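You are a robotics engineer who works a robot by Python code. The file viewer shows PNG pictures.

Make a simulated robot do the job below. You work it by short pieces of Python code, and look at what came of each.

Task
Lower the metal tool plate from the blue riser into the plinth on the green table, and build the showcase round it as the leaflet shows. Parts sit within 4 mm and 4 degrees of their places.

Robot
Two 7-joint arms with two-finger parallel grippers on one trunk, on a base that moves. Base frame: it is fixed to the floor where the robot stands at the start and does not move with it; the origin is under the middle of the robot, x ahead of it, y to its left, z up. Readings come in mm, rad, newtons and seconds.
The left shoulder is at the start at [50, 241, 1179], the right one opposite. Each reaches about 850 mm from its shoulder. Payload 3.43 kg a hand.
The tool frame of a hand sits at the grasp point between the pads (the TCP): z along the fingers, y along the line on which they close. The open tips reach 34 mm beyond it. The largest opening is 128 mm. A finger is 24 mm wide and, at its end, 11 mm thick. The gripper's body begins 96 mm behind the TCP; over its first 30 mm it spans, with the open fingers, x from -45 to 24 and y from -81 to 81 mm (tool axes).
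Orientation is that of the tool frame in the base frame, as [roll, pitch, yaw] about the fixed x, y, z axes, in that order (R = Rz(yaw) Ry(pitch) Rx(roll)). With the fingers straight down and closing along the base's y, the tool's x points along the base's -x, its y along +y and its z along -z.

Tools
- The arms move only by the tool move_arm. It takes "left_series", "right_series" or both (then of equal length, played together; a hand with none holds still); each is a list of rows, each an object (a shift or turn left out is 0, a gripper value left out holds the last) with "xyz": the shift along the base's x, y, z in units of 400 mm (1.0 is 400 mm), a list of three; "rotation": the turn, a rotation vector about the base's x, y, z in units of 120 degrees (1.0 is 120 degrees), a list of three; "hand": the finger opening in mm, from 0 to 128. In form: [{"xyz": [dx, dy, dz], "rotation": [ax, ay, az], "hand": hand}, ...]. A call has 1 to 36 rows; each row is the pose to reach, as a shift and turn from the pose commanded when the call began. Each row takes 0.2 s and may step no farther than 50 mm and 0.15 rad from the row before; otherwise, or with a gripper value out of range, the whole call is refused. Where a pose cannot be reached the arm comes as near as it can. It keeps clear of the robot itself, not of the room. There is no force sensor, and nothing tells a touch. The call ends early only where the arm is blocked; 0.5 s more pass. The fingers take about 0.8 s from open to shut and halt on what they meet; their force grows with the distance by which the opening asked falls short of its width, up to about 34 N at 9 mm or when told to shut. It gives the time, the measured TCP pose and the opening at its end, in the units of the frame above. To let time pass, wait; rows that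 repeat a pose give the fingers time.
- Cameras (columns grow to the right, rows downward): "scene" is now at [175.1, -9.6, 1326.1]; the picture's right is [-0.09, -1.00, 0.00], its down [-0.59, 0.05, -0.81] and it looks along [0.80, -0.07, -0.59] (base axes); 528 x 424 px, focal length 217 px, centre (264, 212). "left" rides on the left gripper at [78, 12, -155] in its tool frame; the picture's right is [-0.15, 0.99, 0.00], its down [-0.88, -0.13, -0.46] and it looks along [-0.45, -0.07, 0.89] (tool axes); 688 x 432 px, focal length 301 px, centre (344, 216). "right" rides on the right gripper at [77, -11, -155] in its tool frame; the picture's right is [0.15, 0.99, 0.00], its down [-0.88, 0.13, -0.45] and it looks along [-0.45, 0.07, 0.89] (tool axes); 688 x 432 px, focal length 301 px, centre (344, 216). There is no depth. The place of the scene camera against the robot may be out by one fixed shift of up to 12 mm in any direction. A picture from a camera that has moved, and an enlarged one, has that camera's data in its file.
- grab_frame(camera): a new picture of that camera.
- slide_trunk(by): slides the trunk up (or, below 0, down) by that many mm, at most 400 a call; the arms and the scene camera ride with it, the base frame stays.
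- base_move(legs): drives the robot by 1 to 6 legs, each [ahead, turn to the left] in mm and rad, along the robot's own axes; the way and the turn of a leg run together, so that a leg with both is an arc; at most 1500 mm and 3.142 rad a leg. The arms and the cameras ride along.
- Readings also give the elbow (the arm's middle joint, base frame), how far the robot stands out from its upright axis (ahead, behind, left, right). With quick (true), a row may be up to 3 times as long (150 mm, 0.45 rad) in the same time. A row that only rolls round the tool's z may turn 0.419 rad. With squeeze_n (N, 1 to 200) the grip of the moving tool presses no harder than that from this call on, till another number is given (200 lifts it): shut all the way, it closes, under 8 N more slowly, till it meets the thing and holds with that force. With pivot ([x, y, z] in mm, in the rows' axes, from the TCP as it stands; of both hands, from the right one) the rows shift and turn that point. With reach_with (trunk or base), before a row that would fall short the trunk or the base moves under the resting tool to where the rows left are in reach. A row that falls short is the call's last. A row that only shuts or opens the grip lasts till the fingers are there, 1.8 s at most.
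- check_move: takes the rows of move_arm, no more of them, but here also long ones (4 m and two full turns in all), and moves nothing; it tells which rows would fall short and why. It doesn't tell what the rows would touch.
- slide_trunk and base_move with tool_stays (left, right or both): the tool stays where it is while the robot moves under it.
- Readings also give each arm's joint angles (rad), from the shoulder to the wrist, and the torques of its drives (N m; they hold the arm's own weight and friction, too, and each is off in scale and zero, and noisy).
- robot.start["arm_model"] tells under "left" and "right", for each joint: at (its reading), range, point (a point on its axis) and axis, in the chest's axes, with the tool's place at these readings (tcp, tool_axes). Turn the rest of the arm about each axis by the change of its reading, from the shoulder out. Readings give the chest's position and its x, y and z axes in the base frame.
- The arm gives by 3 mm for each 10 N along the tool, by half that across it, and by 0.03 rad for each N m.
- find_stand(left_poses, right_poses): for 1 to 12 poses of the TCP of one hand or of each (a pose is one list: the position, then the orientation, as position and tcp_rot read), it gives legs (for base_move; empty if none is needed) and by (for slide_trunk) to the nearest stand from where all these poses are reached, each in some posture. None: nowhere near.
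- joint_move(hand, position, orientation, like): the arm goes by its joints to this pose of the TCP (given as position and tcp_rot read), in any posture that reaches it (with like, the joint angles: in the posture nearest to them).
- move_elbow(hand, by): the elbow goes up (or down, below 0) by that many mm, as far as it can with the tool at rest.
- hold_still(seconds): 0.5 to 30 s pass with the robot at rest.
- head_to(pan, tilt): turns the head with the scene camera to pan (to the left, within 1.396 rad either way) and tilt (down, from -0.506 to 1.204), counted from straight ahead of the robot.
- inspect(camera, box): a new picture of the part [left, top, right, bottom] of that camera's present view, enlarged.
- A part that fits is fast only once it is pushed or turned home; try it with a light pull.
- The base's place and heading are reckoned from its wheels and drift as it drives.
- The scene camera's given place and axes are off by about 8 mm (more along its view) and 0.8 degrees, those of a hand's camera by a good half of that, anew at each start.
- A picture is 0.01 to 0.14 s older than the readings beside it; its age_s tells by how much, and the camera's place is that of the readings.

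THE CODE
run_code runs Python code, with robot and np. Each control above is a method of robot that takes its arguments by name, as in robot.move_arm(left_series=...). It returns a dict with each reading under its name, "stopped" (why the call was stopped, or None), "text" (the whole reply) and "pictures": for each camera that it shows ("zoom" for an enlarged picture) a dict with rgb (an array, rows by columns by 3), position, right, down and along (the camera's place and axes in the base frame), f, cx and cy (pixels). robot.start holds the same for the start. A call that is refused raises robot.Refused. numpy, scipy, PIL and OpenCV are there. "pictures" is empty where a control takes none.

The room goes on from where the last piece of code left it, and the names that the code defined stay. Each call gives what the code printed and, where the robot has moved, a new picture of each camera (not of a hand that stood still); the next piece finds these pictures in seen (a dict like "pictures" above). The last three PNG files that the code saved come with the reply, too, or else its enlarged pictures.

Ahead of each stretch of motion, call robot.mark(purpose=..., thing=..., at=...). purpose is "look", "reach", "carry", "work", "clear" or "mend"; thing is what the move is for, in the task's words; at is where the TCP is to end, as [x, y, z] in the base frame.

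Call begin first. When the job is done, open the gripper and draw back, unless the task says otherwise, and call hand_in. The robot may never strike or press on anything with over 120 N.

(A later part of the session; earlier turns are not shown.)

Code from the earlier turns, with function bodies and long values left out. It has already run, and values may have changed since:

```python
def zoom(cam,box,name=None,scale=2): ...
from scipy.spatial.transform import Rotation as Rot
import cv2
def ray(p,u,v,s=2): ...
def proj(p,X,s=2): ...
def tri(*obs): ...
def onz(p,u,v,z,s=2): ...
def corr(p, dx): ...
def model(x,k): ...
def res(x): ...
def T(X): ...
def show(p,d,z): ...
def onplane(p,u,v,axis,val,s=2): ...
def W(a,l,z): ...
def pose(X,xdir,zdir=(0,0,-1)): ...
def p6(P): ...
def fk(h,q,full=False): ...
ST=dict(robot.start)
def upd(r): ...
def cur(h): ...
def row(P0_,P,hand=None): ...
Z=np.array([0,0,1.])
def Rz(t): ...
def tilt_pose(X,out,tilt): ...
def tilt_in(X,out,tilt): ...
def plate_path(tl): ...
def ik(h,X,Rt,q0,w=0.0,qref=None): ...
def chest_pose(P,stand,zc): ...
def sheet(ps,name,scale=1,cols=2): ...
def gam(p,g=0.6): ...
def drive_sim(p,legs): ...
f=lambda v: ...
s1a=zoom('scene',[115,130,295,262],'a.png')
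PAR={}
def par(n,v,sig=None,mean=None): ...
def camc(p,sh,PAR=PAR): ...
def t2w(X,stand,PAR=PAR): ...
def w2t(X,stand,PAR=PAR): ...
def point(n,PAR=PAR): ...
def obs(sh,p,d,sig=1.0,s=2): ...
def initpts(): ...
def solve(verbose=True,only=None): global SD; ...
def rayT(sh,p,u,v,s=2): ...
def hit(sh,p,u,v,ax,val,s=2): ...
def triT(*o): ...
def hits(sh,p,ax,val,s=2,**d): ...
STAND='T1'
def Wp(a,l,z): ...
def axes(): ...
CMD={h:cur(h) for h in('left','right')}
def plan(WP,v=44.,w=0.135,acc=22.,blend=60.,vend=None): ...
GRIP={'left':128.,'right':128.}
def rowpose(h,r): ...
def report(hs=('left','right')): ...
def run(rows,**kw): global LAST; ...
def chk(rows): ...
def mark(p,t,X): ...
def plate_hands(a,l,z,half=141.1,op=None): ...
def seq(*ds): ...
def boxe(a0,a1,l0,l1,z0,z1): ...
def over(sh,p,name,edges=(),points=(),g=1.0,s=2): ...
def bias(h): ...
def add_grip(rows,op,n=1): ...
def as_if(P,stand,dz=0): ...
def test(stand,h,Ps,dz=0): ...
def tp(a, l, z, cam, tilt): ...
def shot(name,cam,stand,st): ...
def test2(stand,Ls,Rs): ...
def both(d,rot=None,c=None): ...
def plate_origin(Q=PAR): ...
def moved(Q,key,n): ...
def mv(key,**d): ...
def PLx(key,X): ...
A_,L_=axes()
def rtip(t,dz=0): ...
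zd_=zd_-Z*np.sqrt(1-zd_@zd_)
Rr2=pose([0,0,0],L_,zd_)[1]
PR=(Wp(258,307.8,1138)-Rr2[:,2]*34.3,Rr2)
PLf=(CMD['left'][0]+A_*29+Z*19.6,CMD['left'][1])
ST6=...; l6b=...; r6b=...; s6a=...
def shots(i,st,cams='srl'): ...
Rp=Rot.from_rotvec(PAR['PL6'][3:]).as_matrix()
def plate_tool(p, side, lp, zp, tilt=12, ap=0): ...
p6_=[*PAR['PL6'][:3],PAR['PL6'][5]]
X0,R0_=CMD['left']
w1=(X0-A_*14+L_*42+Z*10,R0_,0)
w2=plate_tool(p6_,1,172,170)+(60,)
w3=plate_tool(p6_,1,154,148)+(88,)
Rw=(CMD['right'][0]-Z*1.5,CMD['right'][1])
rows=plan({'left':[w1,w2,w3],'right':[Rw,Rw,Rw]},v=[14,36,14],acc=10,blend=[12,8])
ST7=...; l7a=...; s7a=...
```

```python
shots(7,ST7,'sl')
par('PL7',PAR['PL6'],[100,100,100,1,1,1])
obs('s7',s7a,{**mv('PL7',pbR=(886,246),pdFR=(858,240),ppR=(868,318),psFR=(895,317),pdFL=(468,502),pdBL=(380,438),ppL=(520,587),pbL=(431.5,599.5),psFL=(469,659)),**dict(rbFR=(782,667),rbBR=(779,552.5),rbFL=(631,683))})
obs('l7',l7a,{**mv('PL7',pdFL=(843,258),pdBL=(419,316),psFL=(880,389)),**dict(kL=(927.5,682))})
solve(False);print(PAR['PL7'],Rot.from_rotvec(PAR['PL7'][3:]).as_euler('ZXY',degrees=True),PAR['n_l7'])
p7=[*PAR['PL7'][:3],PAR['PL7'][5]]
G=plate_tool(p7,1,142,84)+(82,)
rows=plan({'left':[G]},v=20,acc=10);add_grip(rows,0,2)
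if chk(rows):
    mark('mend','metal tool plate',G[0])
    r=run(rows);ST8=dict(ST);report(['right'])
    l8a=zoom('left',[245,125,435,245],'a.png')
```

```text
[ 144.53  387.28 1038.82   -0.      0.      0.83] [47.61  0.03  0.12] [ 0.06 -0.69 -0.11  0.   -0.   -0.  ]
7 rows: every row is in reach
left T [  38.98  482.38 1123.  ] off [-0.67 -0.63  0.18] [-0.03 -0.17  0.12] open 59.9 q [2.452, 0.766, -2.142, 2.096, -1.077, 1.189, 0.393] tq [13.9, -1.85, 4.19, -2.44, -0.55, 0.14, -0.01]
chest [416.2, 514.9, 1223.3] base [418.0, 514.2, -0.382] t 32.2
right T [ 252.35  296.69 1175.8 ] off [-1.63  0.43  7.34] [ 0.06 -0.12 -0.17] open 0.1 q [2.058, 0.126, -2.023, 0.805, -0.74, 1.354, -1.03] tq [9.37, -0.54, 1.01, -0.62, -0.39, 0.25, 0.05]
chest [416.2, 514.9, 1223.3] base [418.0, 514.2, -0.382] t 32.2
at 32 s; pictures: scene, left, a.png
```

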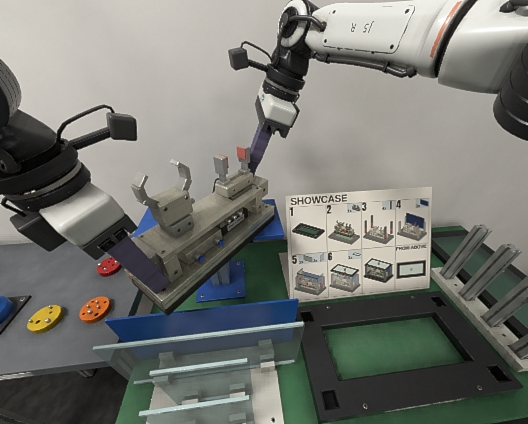

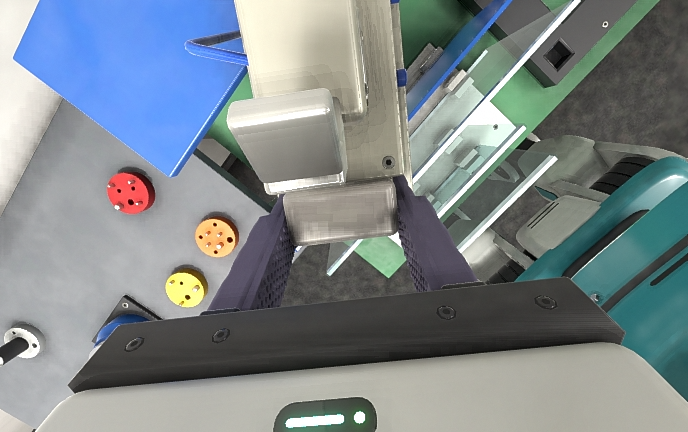

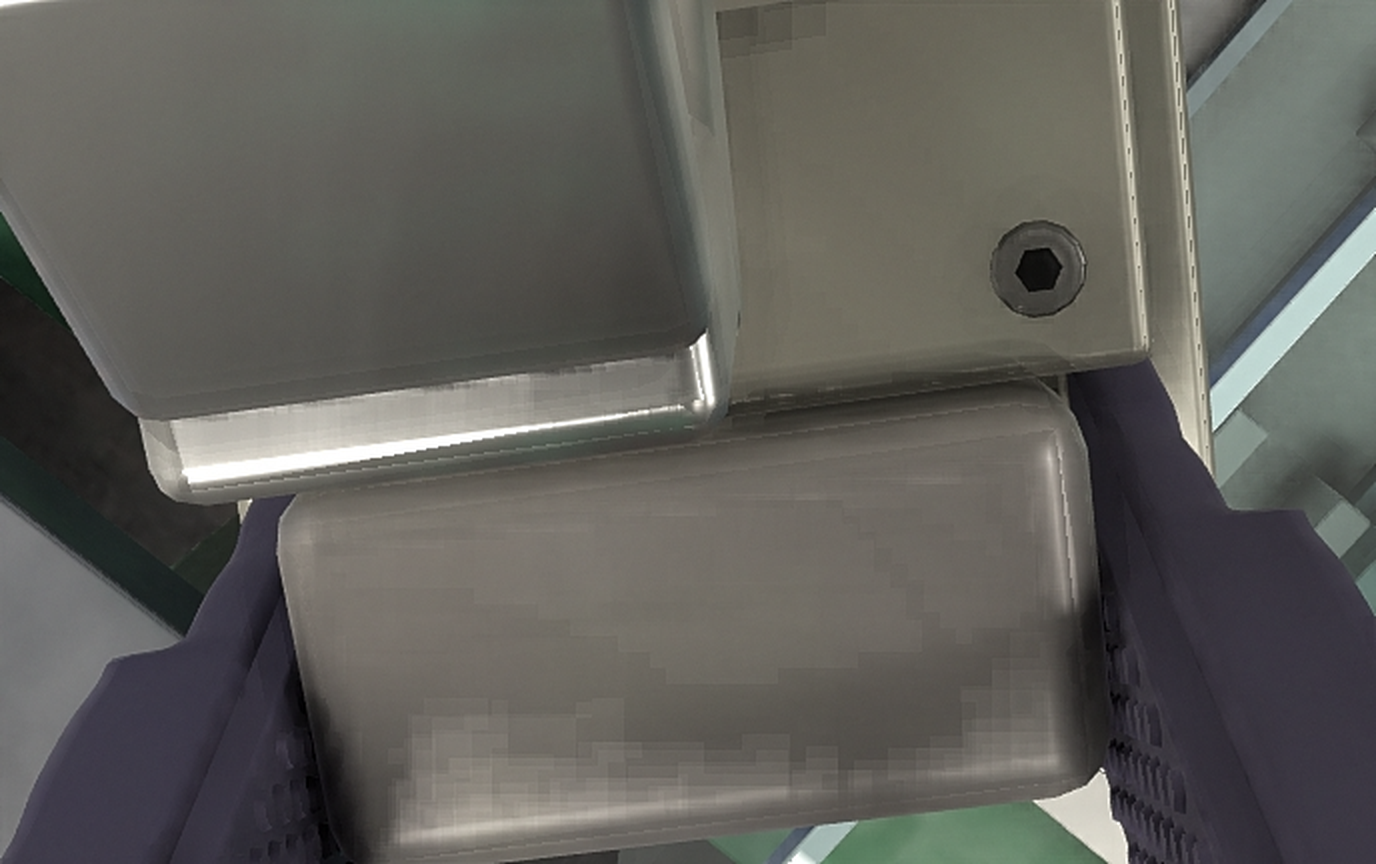

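```python
c=Wp(247.1,297.1,0);X0,R0_=CMD['left']
wp=[(X0+Z*4,R0_)]
for t in np.linspace(0,-p7[3],9)[1:]:
    wp.append((c+Rz(t)@(X0+Z*4-c),Rz(t)@R0_))
rows=plan({'left':wp},v=[4]+[18]*8,acc=5,blend=[1]+[15]*7)
if chk(rows):
    mark('mend','metal tool plate',wp[-1][0])
    r=run(rows);ST9=dict(ST);report(['right'])
    l9a=zoom('left',[245,125,435,245],'a.png');s9a=zoom('scene',[95,120,305,262],'b.png')
```

```text
19 rows: every row is in reach
left T [ 244.85  584.99 1123.7 ] off [ 0.29  9.34 -3.12] [0.14 0.03 0.89] open 59.7 q [1.977, 0.522, -1.983, 0.89, -0.981, 1.574, -1.225] tq [25.72, -9.63, 7.48, -0.73, 2.37, -1.54, -0.34]
chest [415.8, 516.1, 1223.0] base [418.0, 514.2, -0.382] t 36.3
right T [ 252.73  297.38 1175.3 ] off [-1.25  1.11  6.84] [ 0.01 -0.23 -0.21] open 0.1 q [2.058, 0.131, -2.023, 0.81, -0.74, 1.351, -1.028] tq [10.24, 0.16, 0.91, -0.95, -0.6, 0.51, -0.06]
chest [415.8, 516.1, 1223.0] base [418.0, 514.2, -0.382] t 36.3
at 36 s; pictures: scene, left, a.png, b.png
```

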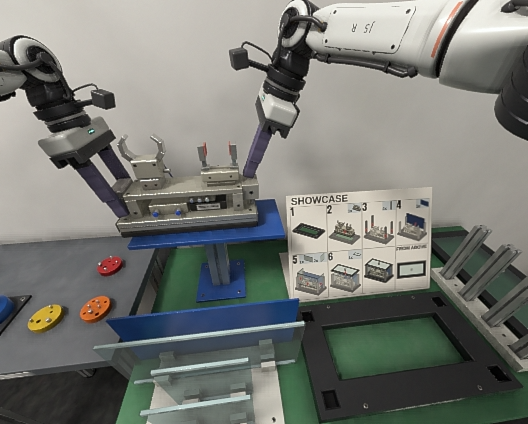

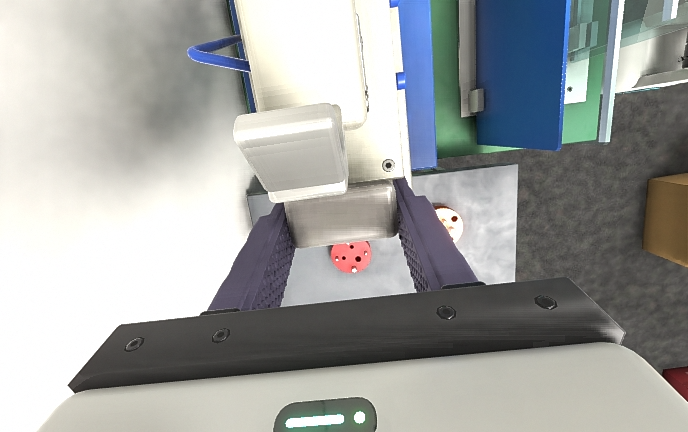

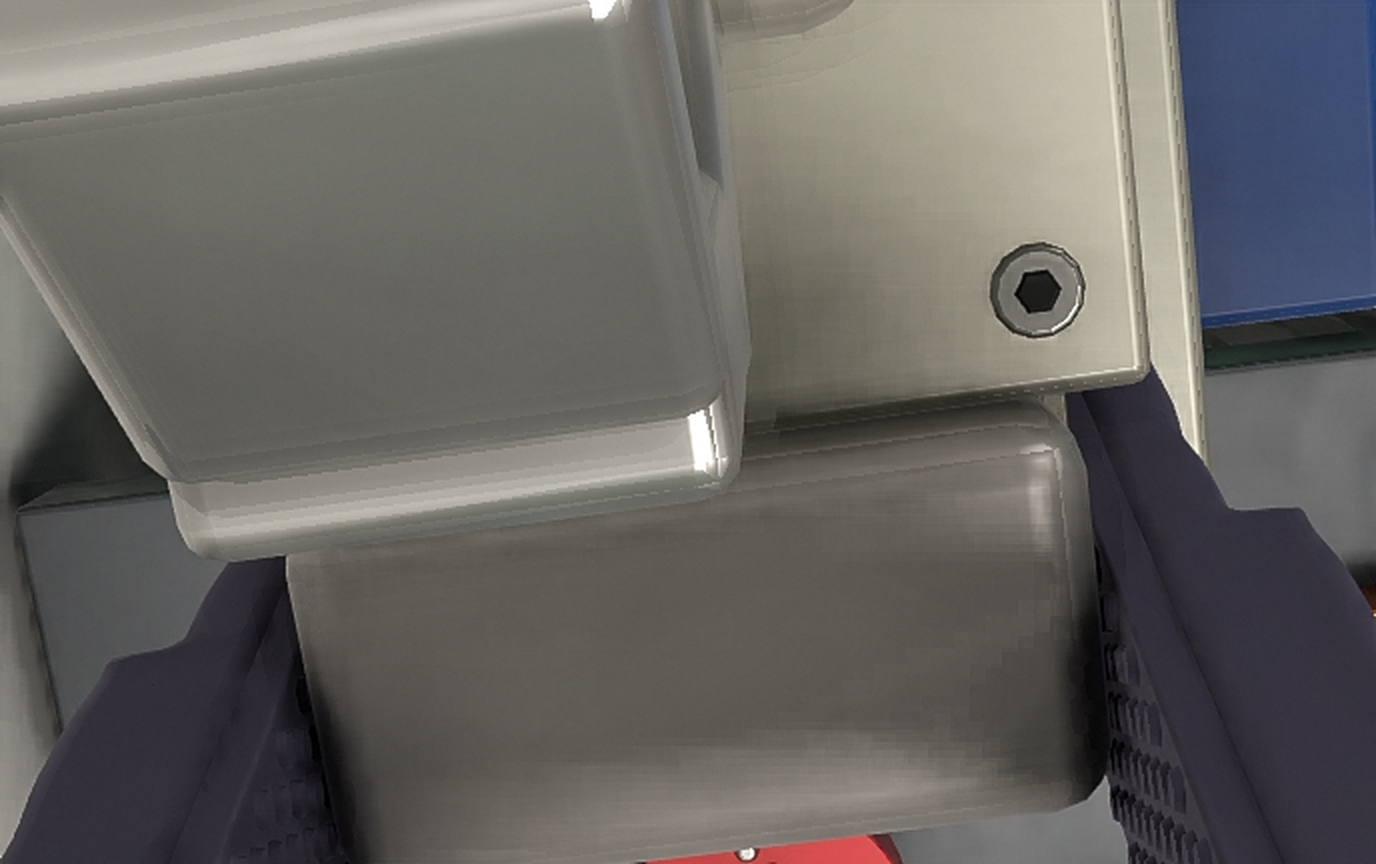

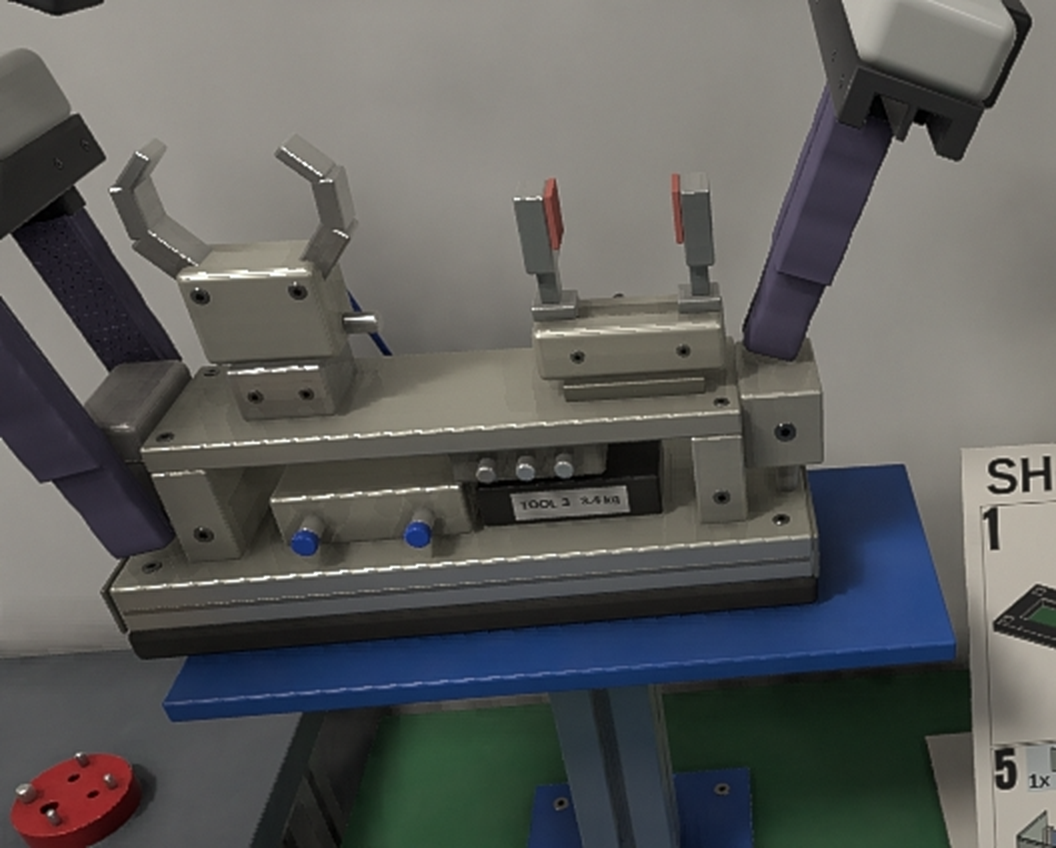

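```python
shots(9,ST9,'sl')
par('PL9',[244,443,1038.5,0,0,0],[100,100,.5,.003,.003,1])
obs('s9',s9a,{**mv('PL9',pbR=(785,432),pdFR=(721,401),ppR=(721,497),psFR=(781,519),pdFL=(165,437),pdBL=(210,372),ppL=(202.5,535),psFL=(151,567)),**dict(rbBR=(722,789),rbBL=(560,804))})
obs('l9',l9a,mv('PL9',pdFL=(1038,290)),2)
solve(False);print(PAR['PL9'],Rot.from_rotvec(PAR['PL9'][3:]).as_euler('ZXY',degrees=True),PAR['n_l9'],SD['PL9'])
p9=[*PAR['PL9'][:3],PAR['PL9'][5]]
Lr=(CMD['left'][0]+L_*9-Z*3,Rz(np.radians(0.7))@CMD['left'][1])
w1=(CMD['right'][0]+Z*18,CMD['right'][1],0)
w2=plate_tool(p9,-1,154,146)+(80,)
rows=plan({'left':[Lr,Lr],'right':[w1,w2]},v=[8,8],acc=8,blend=[4])
for r_ in rows['right_series']:
    X,R=rowpose('right',r_);print((w2t(X,STAND)-PAR['PL9'][:3]),round(r_['hand']),end='; ')
if chk(rows):
    mark('mend','metal tool plate',plate_tool(p9,-1,141.3,83)[0])
    r=run(rows);ST10=dict(ST)
    r10a=zoom('right',[235,100,445,232],'a.png');s10a=zoom('scene',[95,120,305,262],'b.png')
```

```text
[ 246.52  444.78 1038.54    0.     -0.      0.02] [ 1.05  0.06 -0.  ] [ 0.1  -0.23 -0.05  0.    0.   -0.  ] [0.89 0.84 0.48 0.   0.   0.  ]
[   7.43 -148.46  135.8 ] 0; [   7.43 -148.46  143.25] 0; [   7.07 -148.88  147.77] 6; [   6.52 -149.55  147.54] 16; [   5.97 -150.21  147.31] 25; [   5.42 -150.87  147.08] 35; [   4.87 -151.53  146.85] 45; [   4.32 -152.19  146.62] 54; [   3.76 -152.85  146.39] 64; [   3.21 -153.51  146.16] 73; [   2.83 -153.97  146.  ] 80; 11 rows: every row is in reach
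left T [ 244.92  585.08 1123.7 ] off [ 0.39  0.37 -0.12] [0.14 0.04 0.19] open 59.9 q [1.977, 0.531, -1.981, 0.899, -0.983, 1.571, -1.225] tq [23.55, -0.84, 4.26, -2.03, -0.49, -0.87, -0.05]
right T [ 247.55  291.59 1186.7 ] off [-1.79  0.79  2.16] [ 0.09 -0.2  -0.29] open 80.0 q [1.916, -0.243, -2.15, 0.045, -0.686, 1.813, -1.25] tq [17.32, 2.13, 0.11, -3.16, 0.15, -0.18, 0.03]
chest [415.9, 514.4, 1222.6] base [418.0, 514.2, -0.382] t 38.9
at 39 s; pictures: scene, right, a.png, b.png
```

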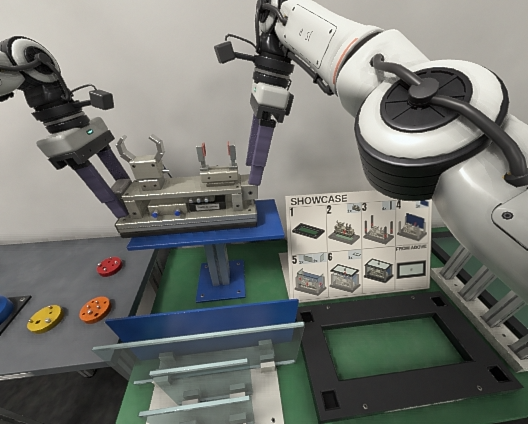

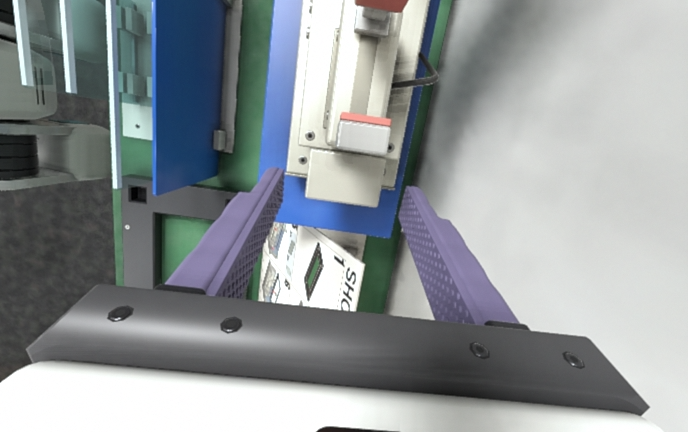

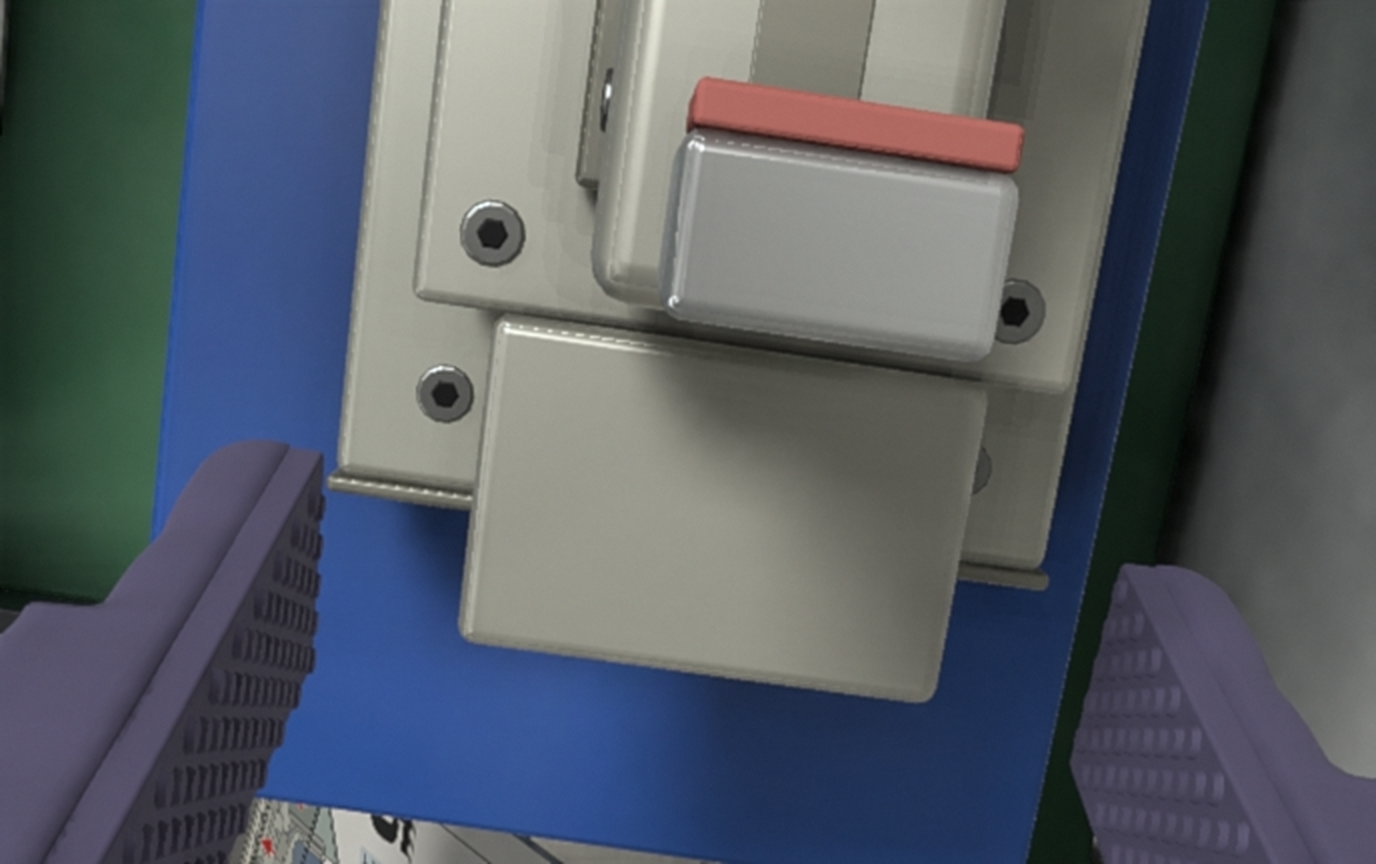

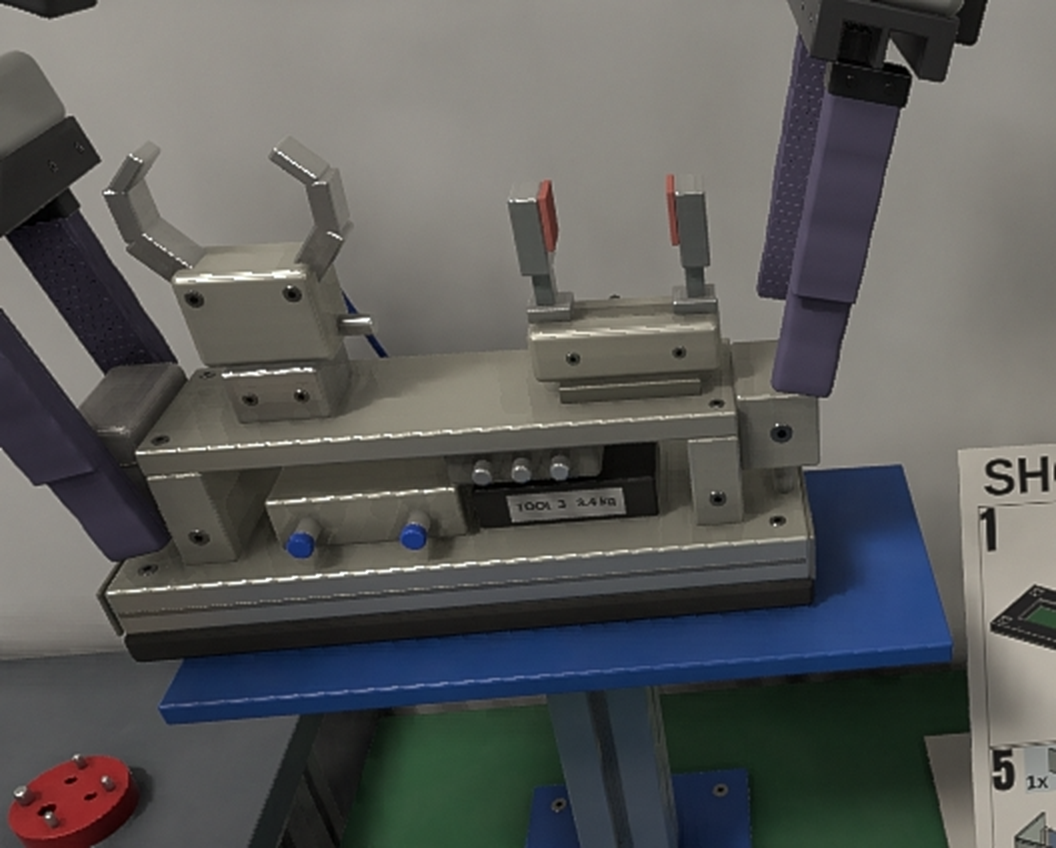

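```python
shots(10,ST10,'sr')
obs('r10',r10a,mv('PL9',pdFR=(492.5,233),psFR=(445,394),pdBR=(1014,311)),1.5)
solve(False);print(PAR['PL9'],Rot.from_rotvec(PAR['PL9'][3:]).as_euler('ZXY',degrees=True),PAR['n_r10'],SD['PL9'])
p9=[*PAR['PL9'][:3],PAR['PL9'][5]]
G=plate_tool(p9,-1,145.5,84,20)+(76,)
rows=plan({'right':[G]},v=14,acc=8);add_grip(rows,0,3)
if chk(rows):
    mark('mend','metal tool plate',G[0])
    r=run(rows);ST11=dict(ST)
    r11a=zoom('right',[250,125,440,245]);l11a=zoom('left',[245,125,435,245])
    rows=plan(seq(both(Z*14)),v=3,acc=2)
    mark('carry','metal tool plate',Wp(0,-145,884))
    r=run(rows);ST12=dict(ST)
    r12a=zoom('right',[250,125,440,245]);l12a=zoom('left',[245,125,435,245])
    sheet([r11a,r12a,l11a,l12a],'a.png');s12a=zoom('scene',[95,120,305,262],'b.png')
```

```text
[ 246.76  444.78 1038.54    0.     -0.      0.02] [ 1.08  0.07 -0.  ] [-0.26 -0.3  -0.01  0.   -0.   -0.  ] [0.71 0.76 0.47 0.   0.   0.  ]
9 rows: every row is in reach
right T [ 248.19  297.84 1122.3 ] off [-1.32 -1.47 -0.24] [-0.41  0.03 -0.21] open 54.0 q [1.927, 0.065, -2.016, 0.672, -0.724, 1.442, -1.08] tq [18.23, 0.91, 4.03, -3.69, 0.41, -1.41, -0.06]
chest [417.4, 514.9, 1223.1] base [418.0, 514.2, -0.382] t 42.1
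left T [ 248.42  584.18 1130.  ] off [ 3.88 -0.64 -7.82] [-0.61  0.19  0.04] open 59.9 q [1.986, 0.517, -1.983, 0.864, -0.965, 1.588, -1.241] tq [32.62, -1.43, 6.75, -2.38, 0.35, -0.22, -0.03]
right T [ 253.44  298.68 1133.5 ] off [ 3.92 -0.63 -3.04] [-0.87  0.29 -0.28] open 53.8 q [1.939, 0.044, -2.009, 0.621, -0.726, 1.484, -1.087] tq [27.41, 3.09, 7.79, -5.79, 1.91, -0.95, -0.05]
chest [420.1, 513.9, 1224.4] base [418.0, 514.2, -0.382] t 43.7
at 44 s; pictures: scene, right, left, a.png, b.png
```

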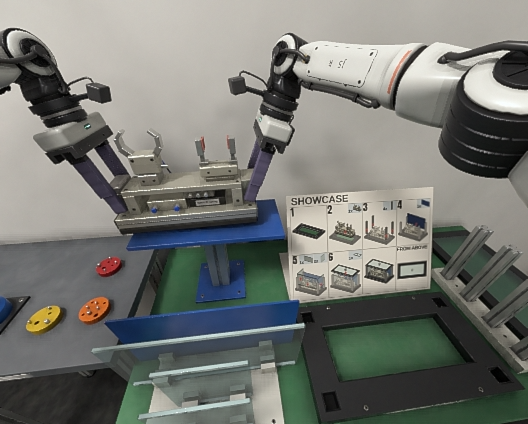

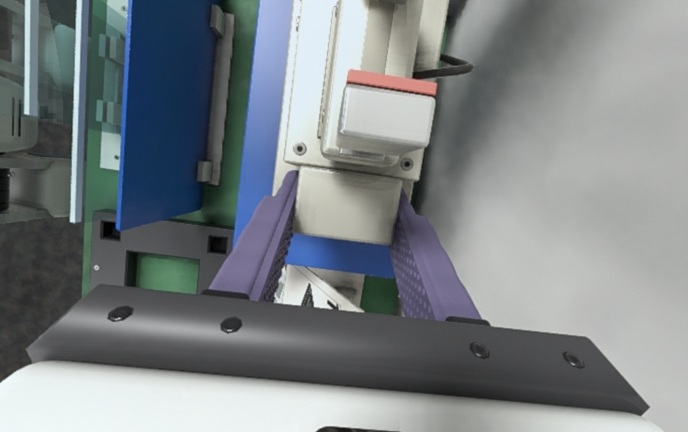

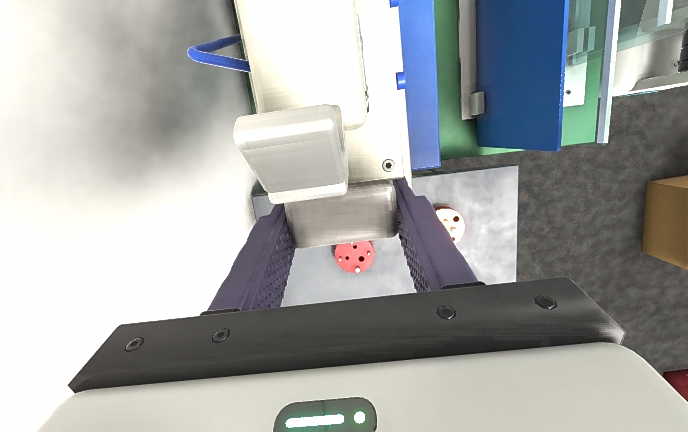

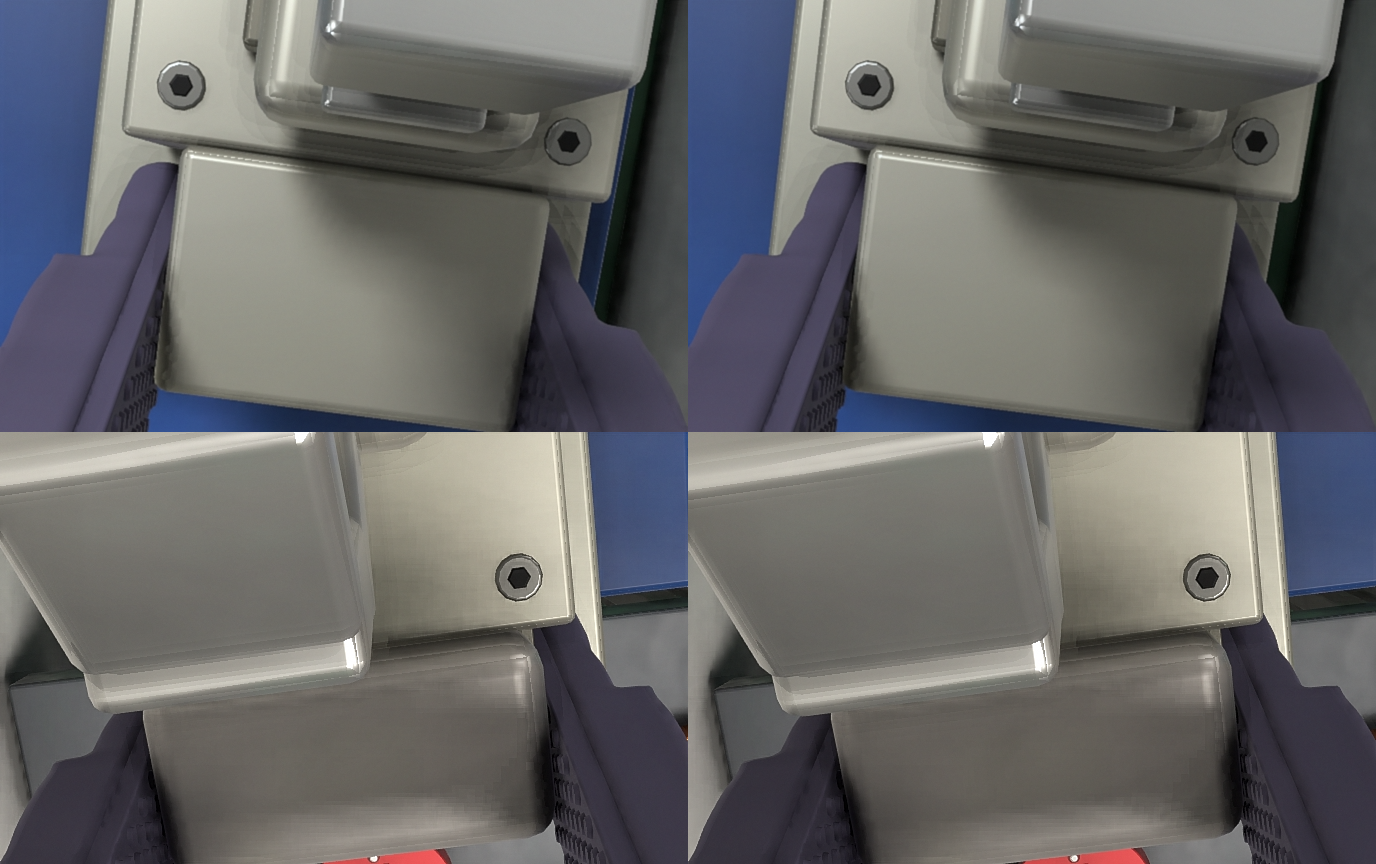

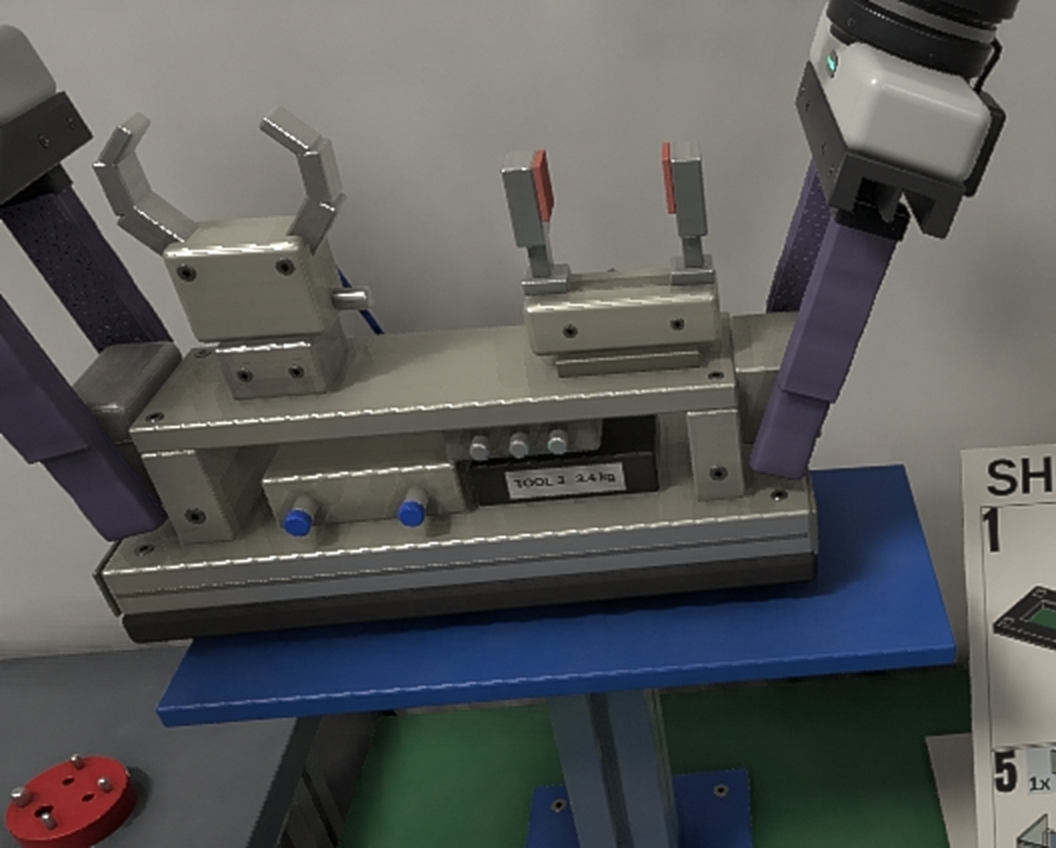

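```python
def hold(n,hs=('left','right')): return {h+'_series':[{'xyz':[0,0,0],'rotation':[0,0,0],'hand':float(GRIP[h])} for _ in range(n)] for h in hs}
mark('mend','metal tool plate',cur('right')[0])
r=run(hold(4),squeeze_n=20)
r13a=zoom('right',[250,125,440,245]);l13a=zoom('left',[245,125,435,245])
sheet([r12a,r13a,l12a,l13a],'a.png')
r=run(hold(2),squeeze_n=200)
def shift_of(p,q,box):
    x0,y0,x1,y1=box;g=lambda p:cv2.cvtColor(p['rgb'],cv2.COLOR_RGB2GRAY).astype(np.float32)
    m=cv2.matchTemplate(g(q),g(p)[y0:y1,x0:x1],cv2.TM_CCOEFF_NORMED);y,x=np.unravel_index(m.argmax(),m.shape)
    def sub(a,b,c):return 0.5*(a-c)/(a-2*b+c)
    try: return np.array([x+sub(*m[y,x-1:x+2])-x0,y+sub(*m[y-1:y+2,x])-y0,m.max()])
    except Exception: return np.array([x-x0,y-y0,m.max()])
def slip():
    a=zoom('right',[250,125,440,245]);b=zoom('left',[245,125,435,245])
    print('slip px right',shift_of(r11a,a,(150,55,212,117)),shift_of(r11a,a,(537,112,597,172)),'left',shift_of(l11a,b,(488,114,550,176)))
    sheet([r11a,a,l11a,b],'b.png')
slip()
```

```text
left T [ 249.13  585.41 1131.  ] off [ 4.59  0.6  -6.82] [0.19 0.15 0.29] open 60.1 q [1.99, 0.513, -1.988, 0.867, -0.972, 1.59, -1.234] tq [32.55, -1.77, 6.35, -2.52, 0.53, -0.17, 0.03]
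right T [ 253.41  298.46 1135.7 ] off [ 3.9  -0.85 -0.84] [ 0.22  0.25 -0.13] open 53.8 q [1.937, 0.052, -1.998, 0.625, -0.723, 1.48, -1.093] tq [25.28, 2.16, 6.97, -5.18, 1.41, -0.69, -0.08]
chest [419.7, 514.1, 1224.5] base [418.0, 514.2, -0.382] t 44.9
left T [ 248.92  585.12 1131.  ] off [ 4.38  0.3  -6.82] [0.31 0.04 0.19] open 60.3 q [1.991, 0.515, -1.988, 0.873, -0.974, 1.588, -1.232] tq [32.66, -1.09, 6.76, -2.53, 0.86, 0.0, 0.0]
right T [ 252.68  298.71 1137.2 ] off [ 3.16 -0.6   0.66] [ 0.34  0.2  -0.15] open 53.8 q [1.937, 0.056, -1.998, 0.634, -0.723, 1.473, -1.089] tq [25.72, 2.04, 6.94, -4.98, 1.6, -0.86, 0.06]
chest [419.6, 513.6, 1224.4] base [418.0, 514.2, -0.382] t 45.6
slip px right [6.79 4.37 0.87] [-21.55   0.25   0.89] left [-5.83 -5.69  0.84]
at 46 s; pictures: scene, a.png, b.png
```

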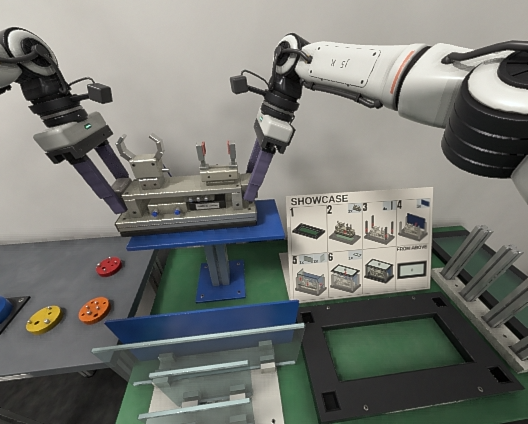

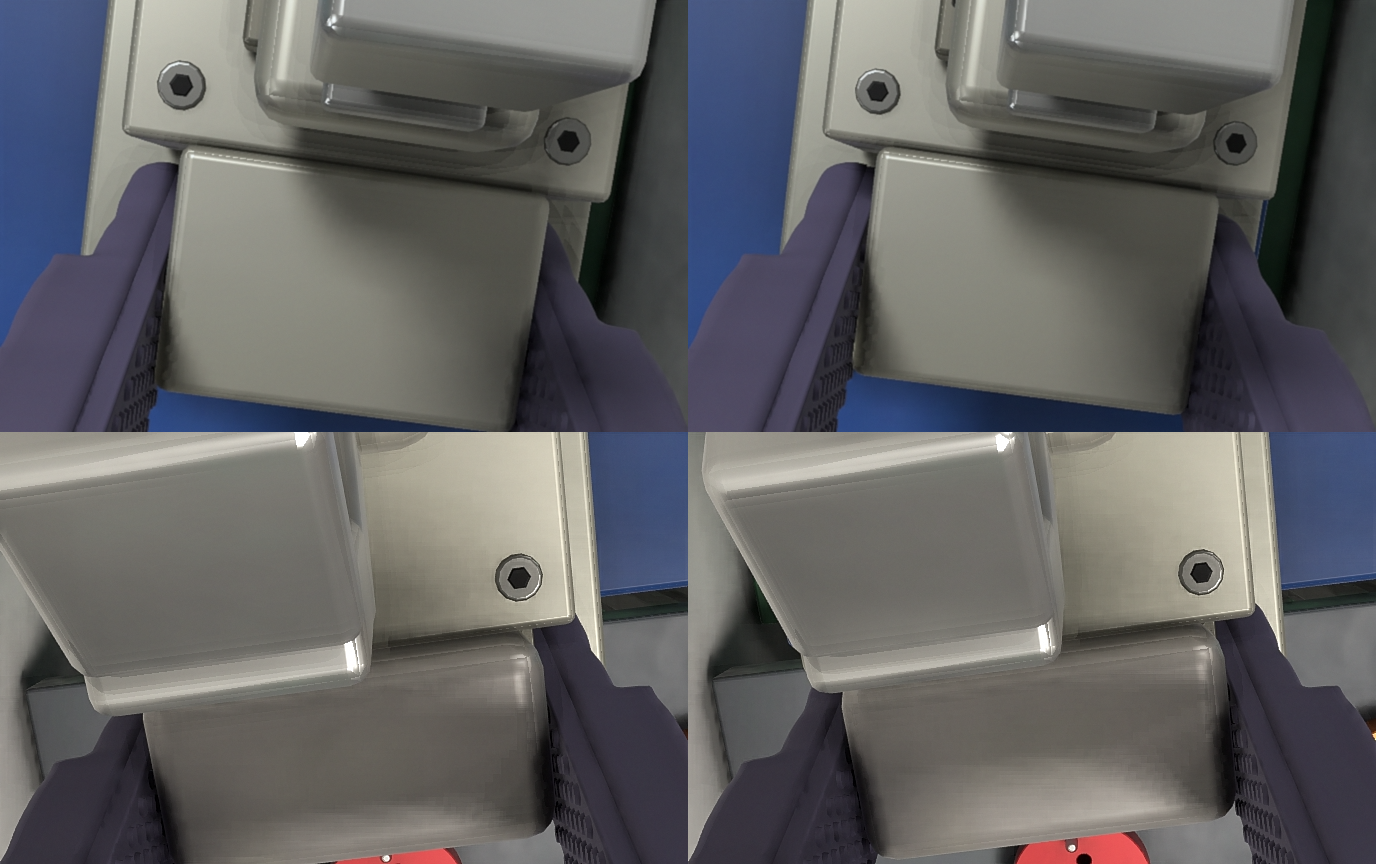

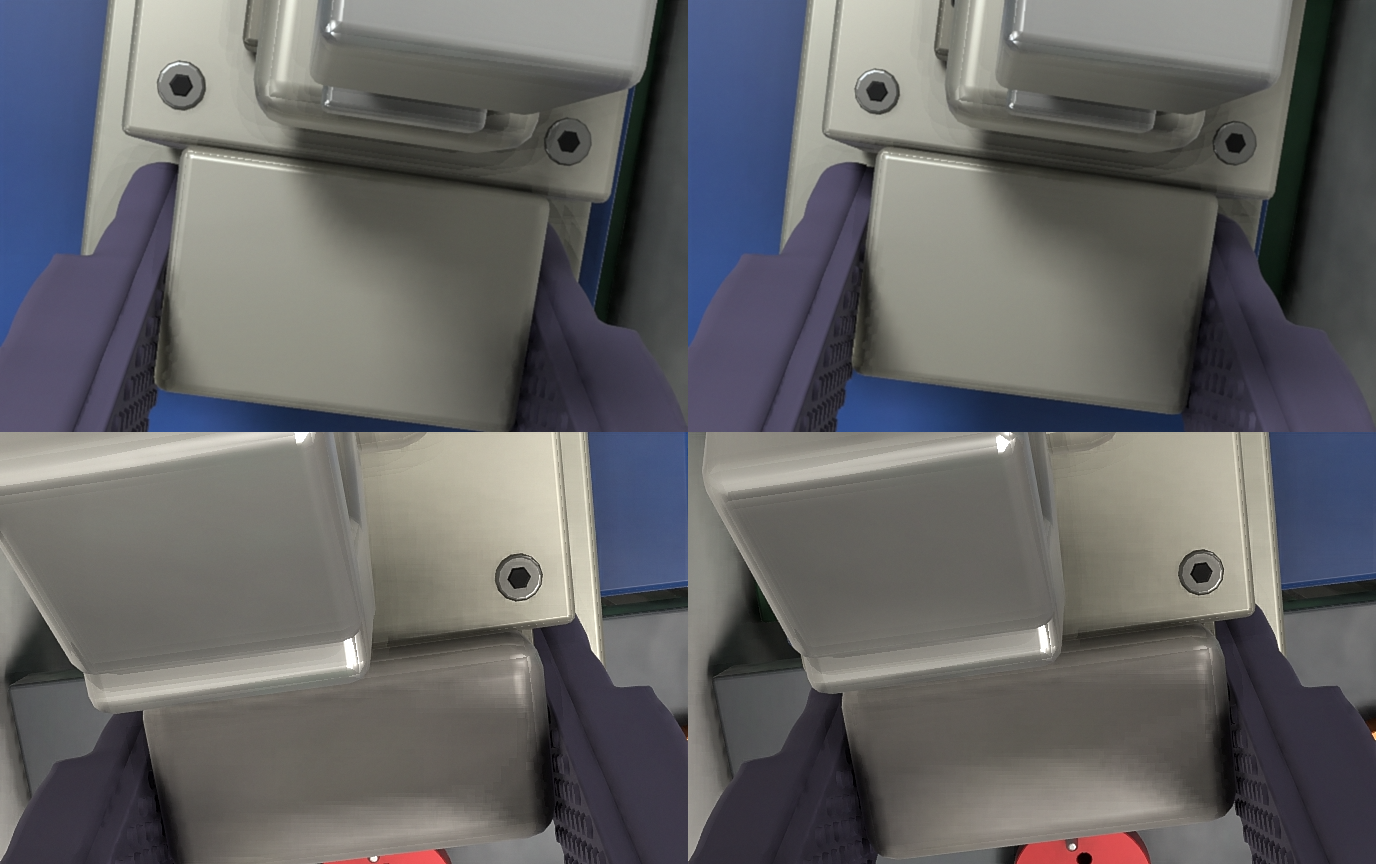

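```python
ST14=dict(ST);shots(14,ST14,'srl')
r14a=zoom('right',[250,125,440,245]);l14a=zoom('left',[245,125,435,245]);s14a=zoom('scene',[95,120,305,262],'a.png')
def refine(p,u,v,rad,s=2):
    # centre of the dark socket of a screw, near (u,v) in s-times pixels
    g=cv2.cvtColor(p['rgb'],cv2.COLOR_RGB2GRAY).astype(float);u/=s;v/=s
    yy,xx=np.mgrid[:g.shape[0],:g.shape[1]]+.5
    for _ in range(3):
        m=(xx-u)**2+(yy-v)**2<rad**2;lo=np.percentile(g[m],3);hi=np.percentile(g[m],75)
        w=np.clip(((lo+hi)/2-g)/(hi-lo)*4+.5,0,1)*m
        u,v=(w*xx).sum()/w.sum(),(w*yy).sum()/w.sum()
    return u*s,v*s
par('PL14',PAR['PL9'],[100,100,.5,.003,.003,1])
obs('r14',r14a,mv('PL14',pdFR=refine(r14a,377,180,17),pdBR=refine(r14a,1092,286,17)),2)
obs('l14',l14a,mv('PL14',pdFL=refine(l14a,1026,280,17)),2)
solve(False);print(PAR['PL14'],Rot.from_rotvec(PAR['PL14'][3:]).as_euler('ZXY',degrees=True),SD['PL14'])
over('s14',s14a,'a.png',[],[PLx('PL14',point(n)-plate_origin()) for n in('pdFR','pdFL','ppR','ppL','psFR','psFL')]);
for h in('left','right'):print(h,w2t(cur(h)[0],STAND)-PAR['PL14'][:3],w2t(CMD[h][0],STAND)-PAR['PL14'][:3])
print('pillars',hit('s1',s1a,843,414,'a',204.2)-plate_origin(),hit('s1',s1a,157,455,'a',204.2)-plate_origin(),point('ppL')-plate_origin())
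```

```text
[ 251.36  445.08 1038.6     0.     -0.      0.02] [ 1.14  0.04 -0.  ] [0.78 0.88 0.46 0.   0.   0.  ]
left [ -2.49 139.94  92.4 ] [ -6.87 139.64  99.22]
right [   1.26 -146.47   98.6 ] [  -1.9  -145.87   97.94]
pillars [ -35.85 -119.71   86.5 ] [-35.85 118.36  87.41] [-36.56 109.12  56.08]
at 46 s; pictures: a.png
```

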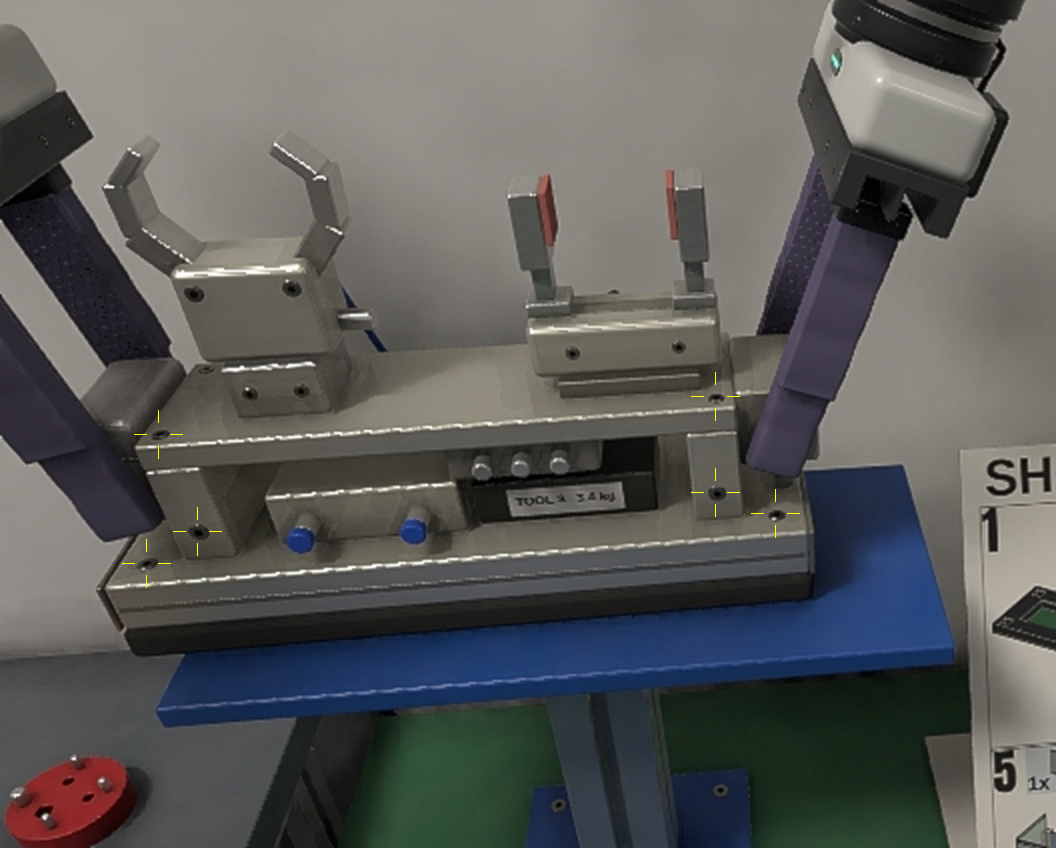

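```python
p14=[*PAR['PL14'][:3],PAR['PL14'][5]]
def pg(d): return {'left':plate_tool(p14,1,137.6-d,83.5,12,-0.5),'right':plate_tool(p14,-1,141.7-d,83.5,20,0.5)}
rows=plan(seq(pg(-2),pg(10)),v=[5,4],acc=4,blend=2)
if chk(rows):
    mark('mend','metal tool plate',pg(0)['right'][0])
    r=run(rows,squeeze_n=6)
    r=run(hold(4),squeeze_n=200)
    for h in('left','right'):print(h,(w2t(cur(h)[0],STAND)-PAR['PL14'][:3])@Rz(p14[3]))
    r11a=zoom('right',[250,125,440,245]);l11a=zoom('left',[245,125,435,245]);sheet([r14a,r11a,l14a,l11a],'a.png');s15a=zoom('scene',[95,120,305,262],'b.png')
```

```text
7 rows: every row is in reach
left T [ 248.84  582.33 1125.4 ] off [0.51 9.68 3.3 ] [ 1.06  0.05 -0.07] open 60.2 q [1.97, 0.496, -1.984, 0.848, -0.988, 1.587, -1.234] tq [19.15, -11.21, 7.11, 2.16, 4.52, -1.28, 0.45]
right T [ 252.75  301.88 1131.  ] off [ -1.72 -11.54   8.9 ] [-1.03 -0.05 -0.11] open 54.0 q [1.908, 0.005, -1.995, 0.548, -0.745, 1.504, -1.108] tq [16.88, -7.93, 8.24, -1.95, 3.65, -4.67, 0.15]
chest [415.8, 515.3, 1224.3] base [418.0, 514.2, -0.382] t 48.1
left T [ 248.78  582.2  1125.3 ] off [0.45 9.56 3.2 ] [ 1.23 -0.01 -0.  ] open 60.2 q [1.972, 0.496, -1.986, 0.852, -0.99, 1.585, -1.229] tq [18.25, -12.25, 7.53, 0.83, 4.34, -1.57, 0.14]
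right T [ 253.36  301.68 1130.8 ] off [ -1.11 -11.73   8.7 ] [-1.21 -0.06 -0.06] open 54.2 q [1.906, 0.0, -1.993, 0.538, -0.749, 1.51, -1.114] tq [17.07, -6.74, 7.56, 0.81, 3.69, -3.68, 0.38]
chest [416.0, 515.4, 1224.4] base [418.0, 514.2, -0.382] t 49.3
left [  0.14 137.14  86.7 ]
right [  -0.84 -143.41   92.2 ]
at 49 s; pictures: scene, right, left, a.png, b.png
```

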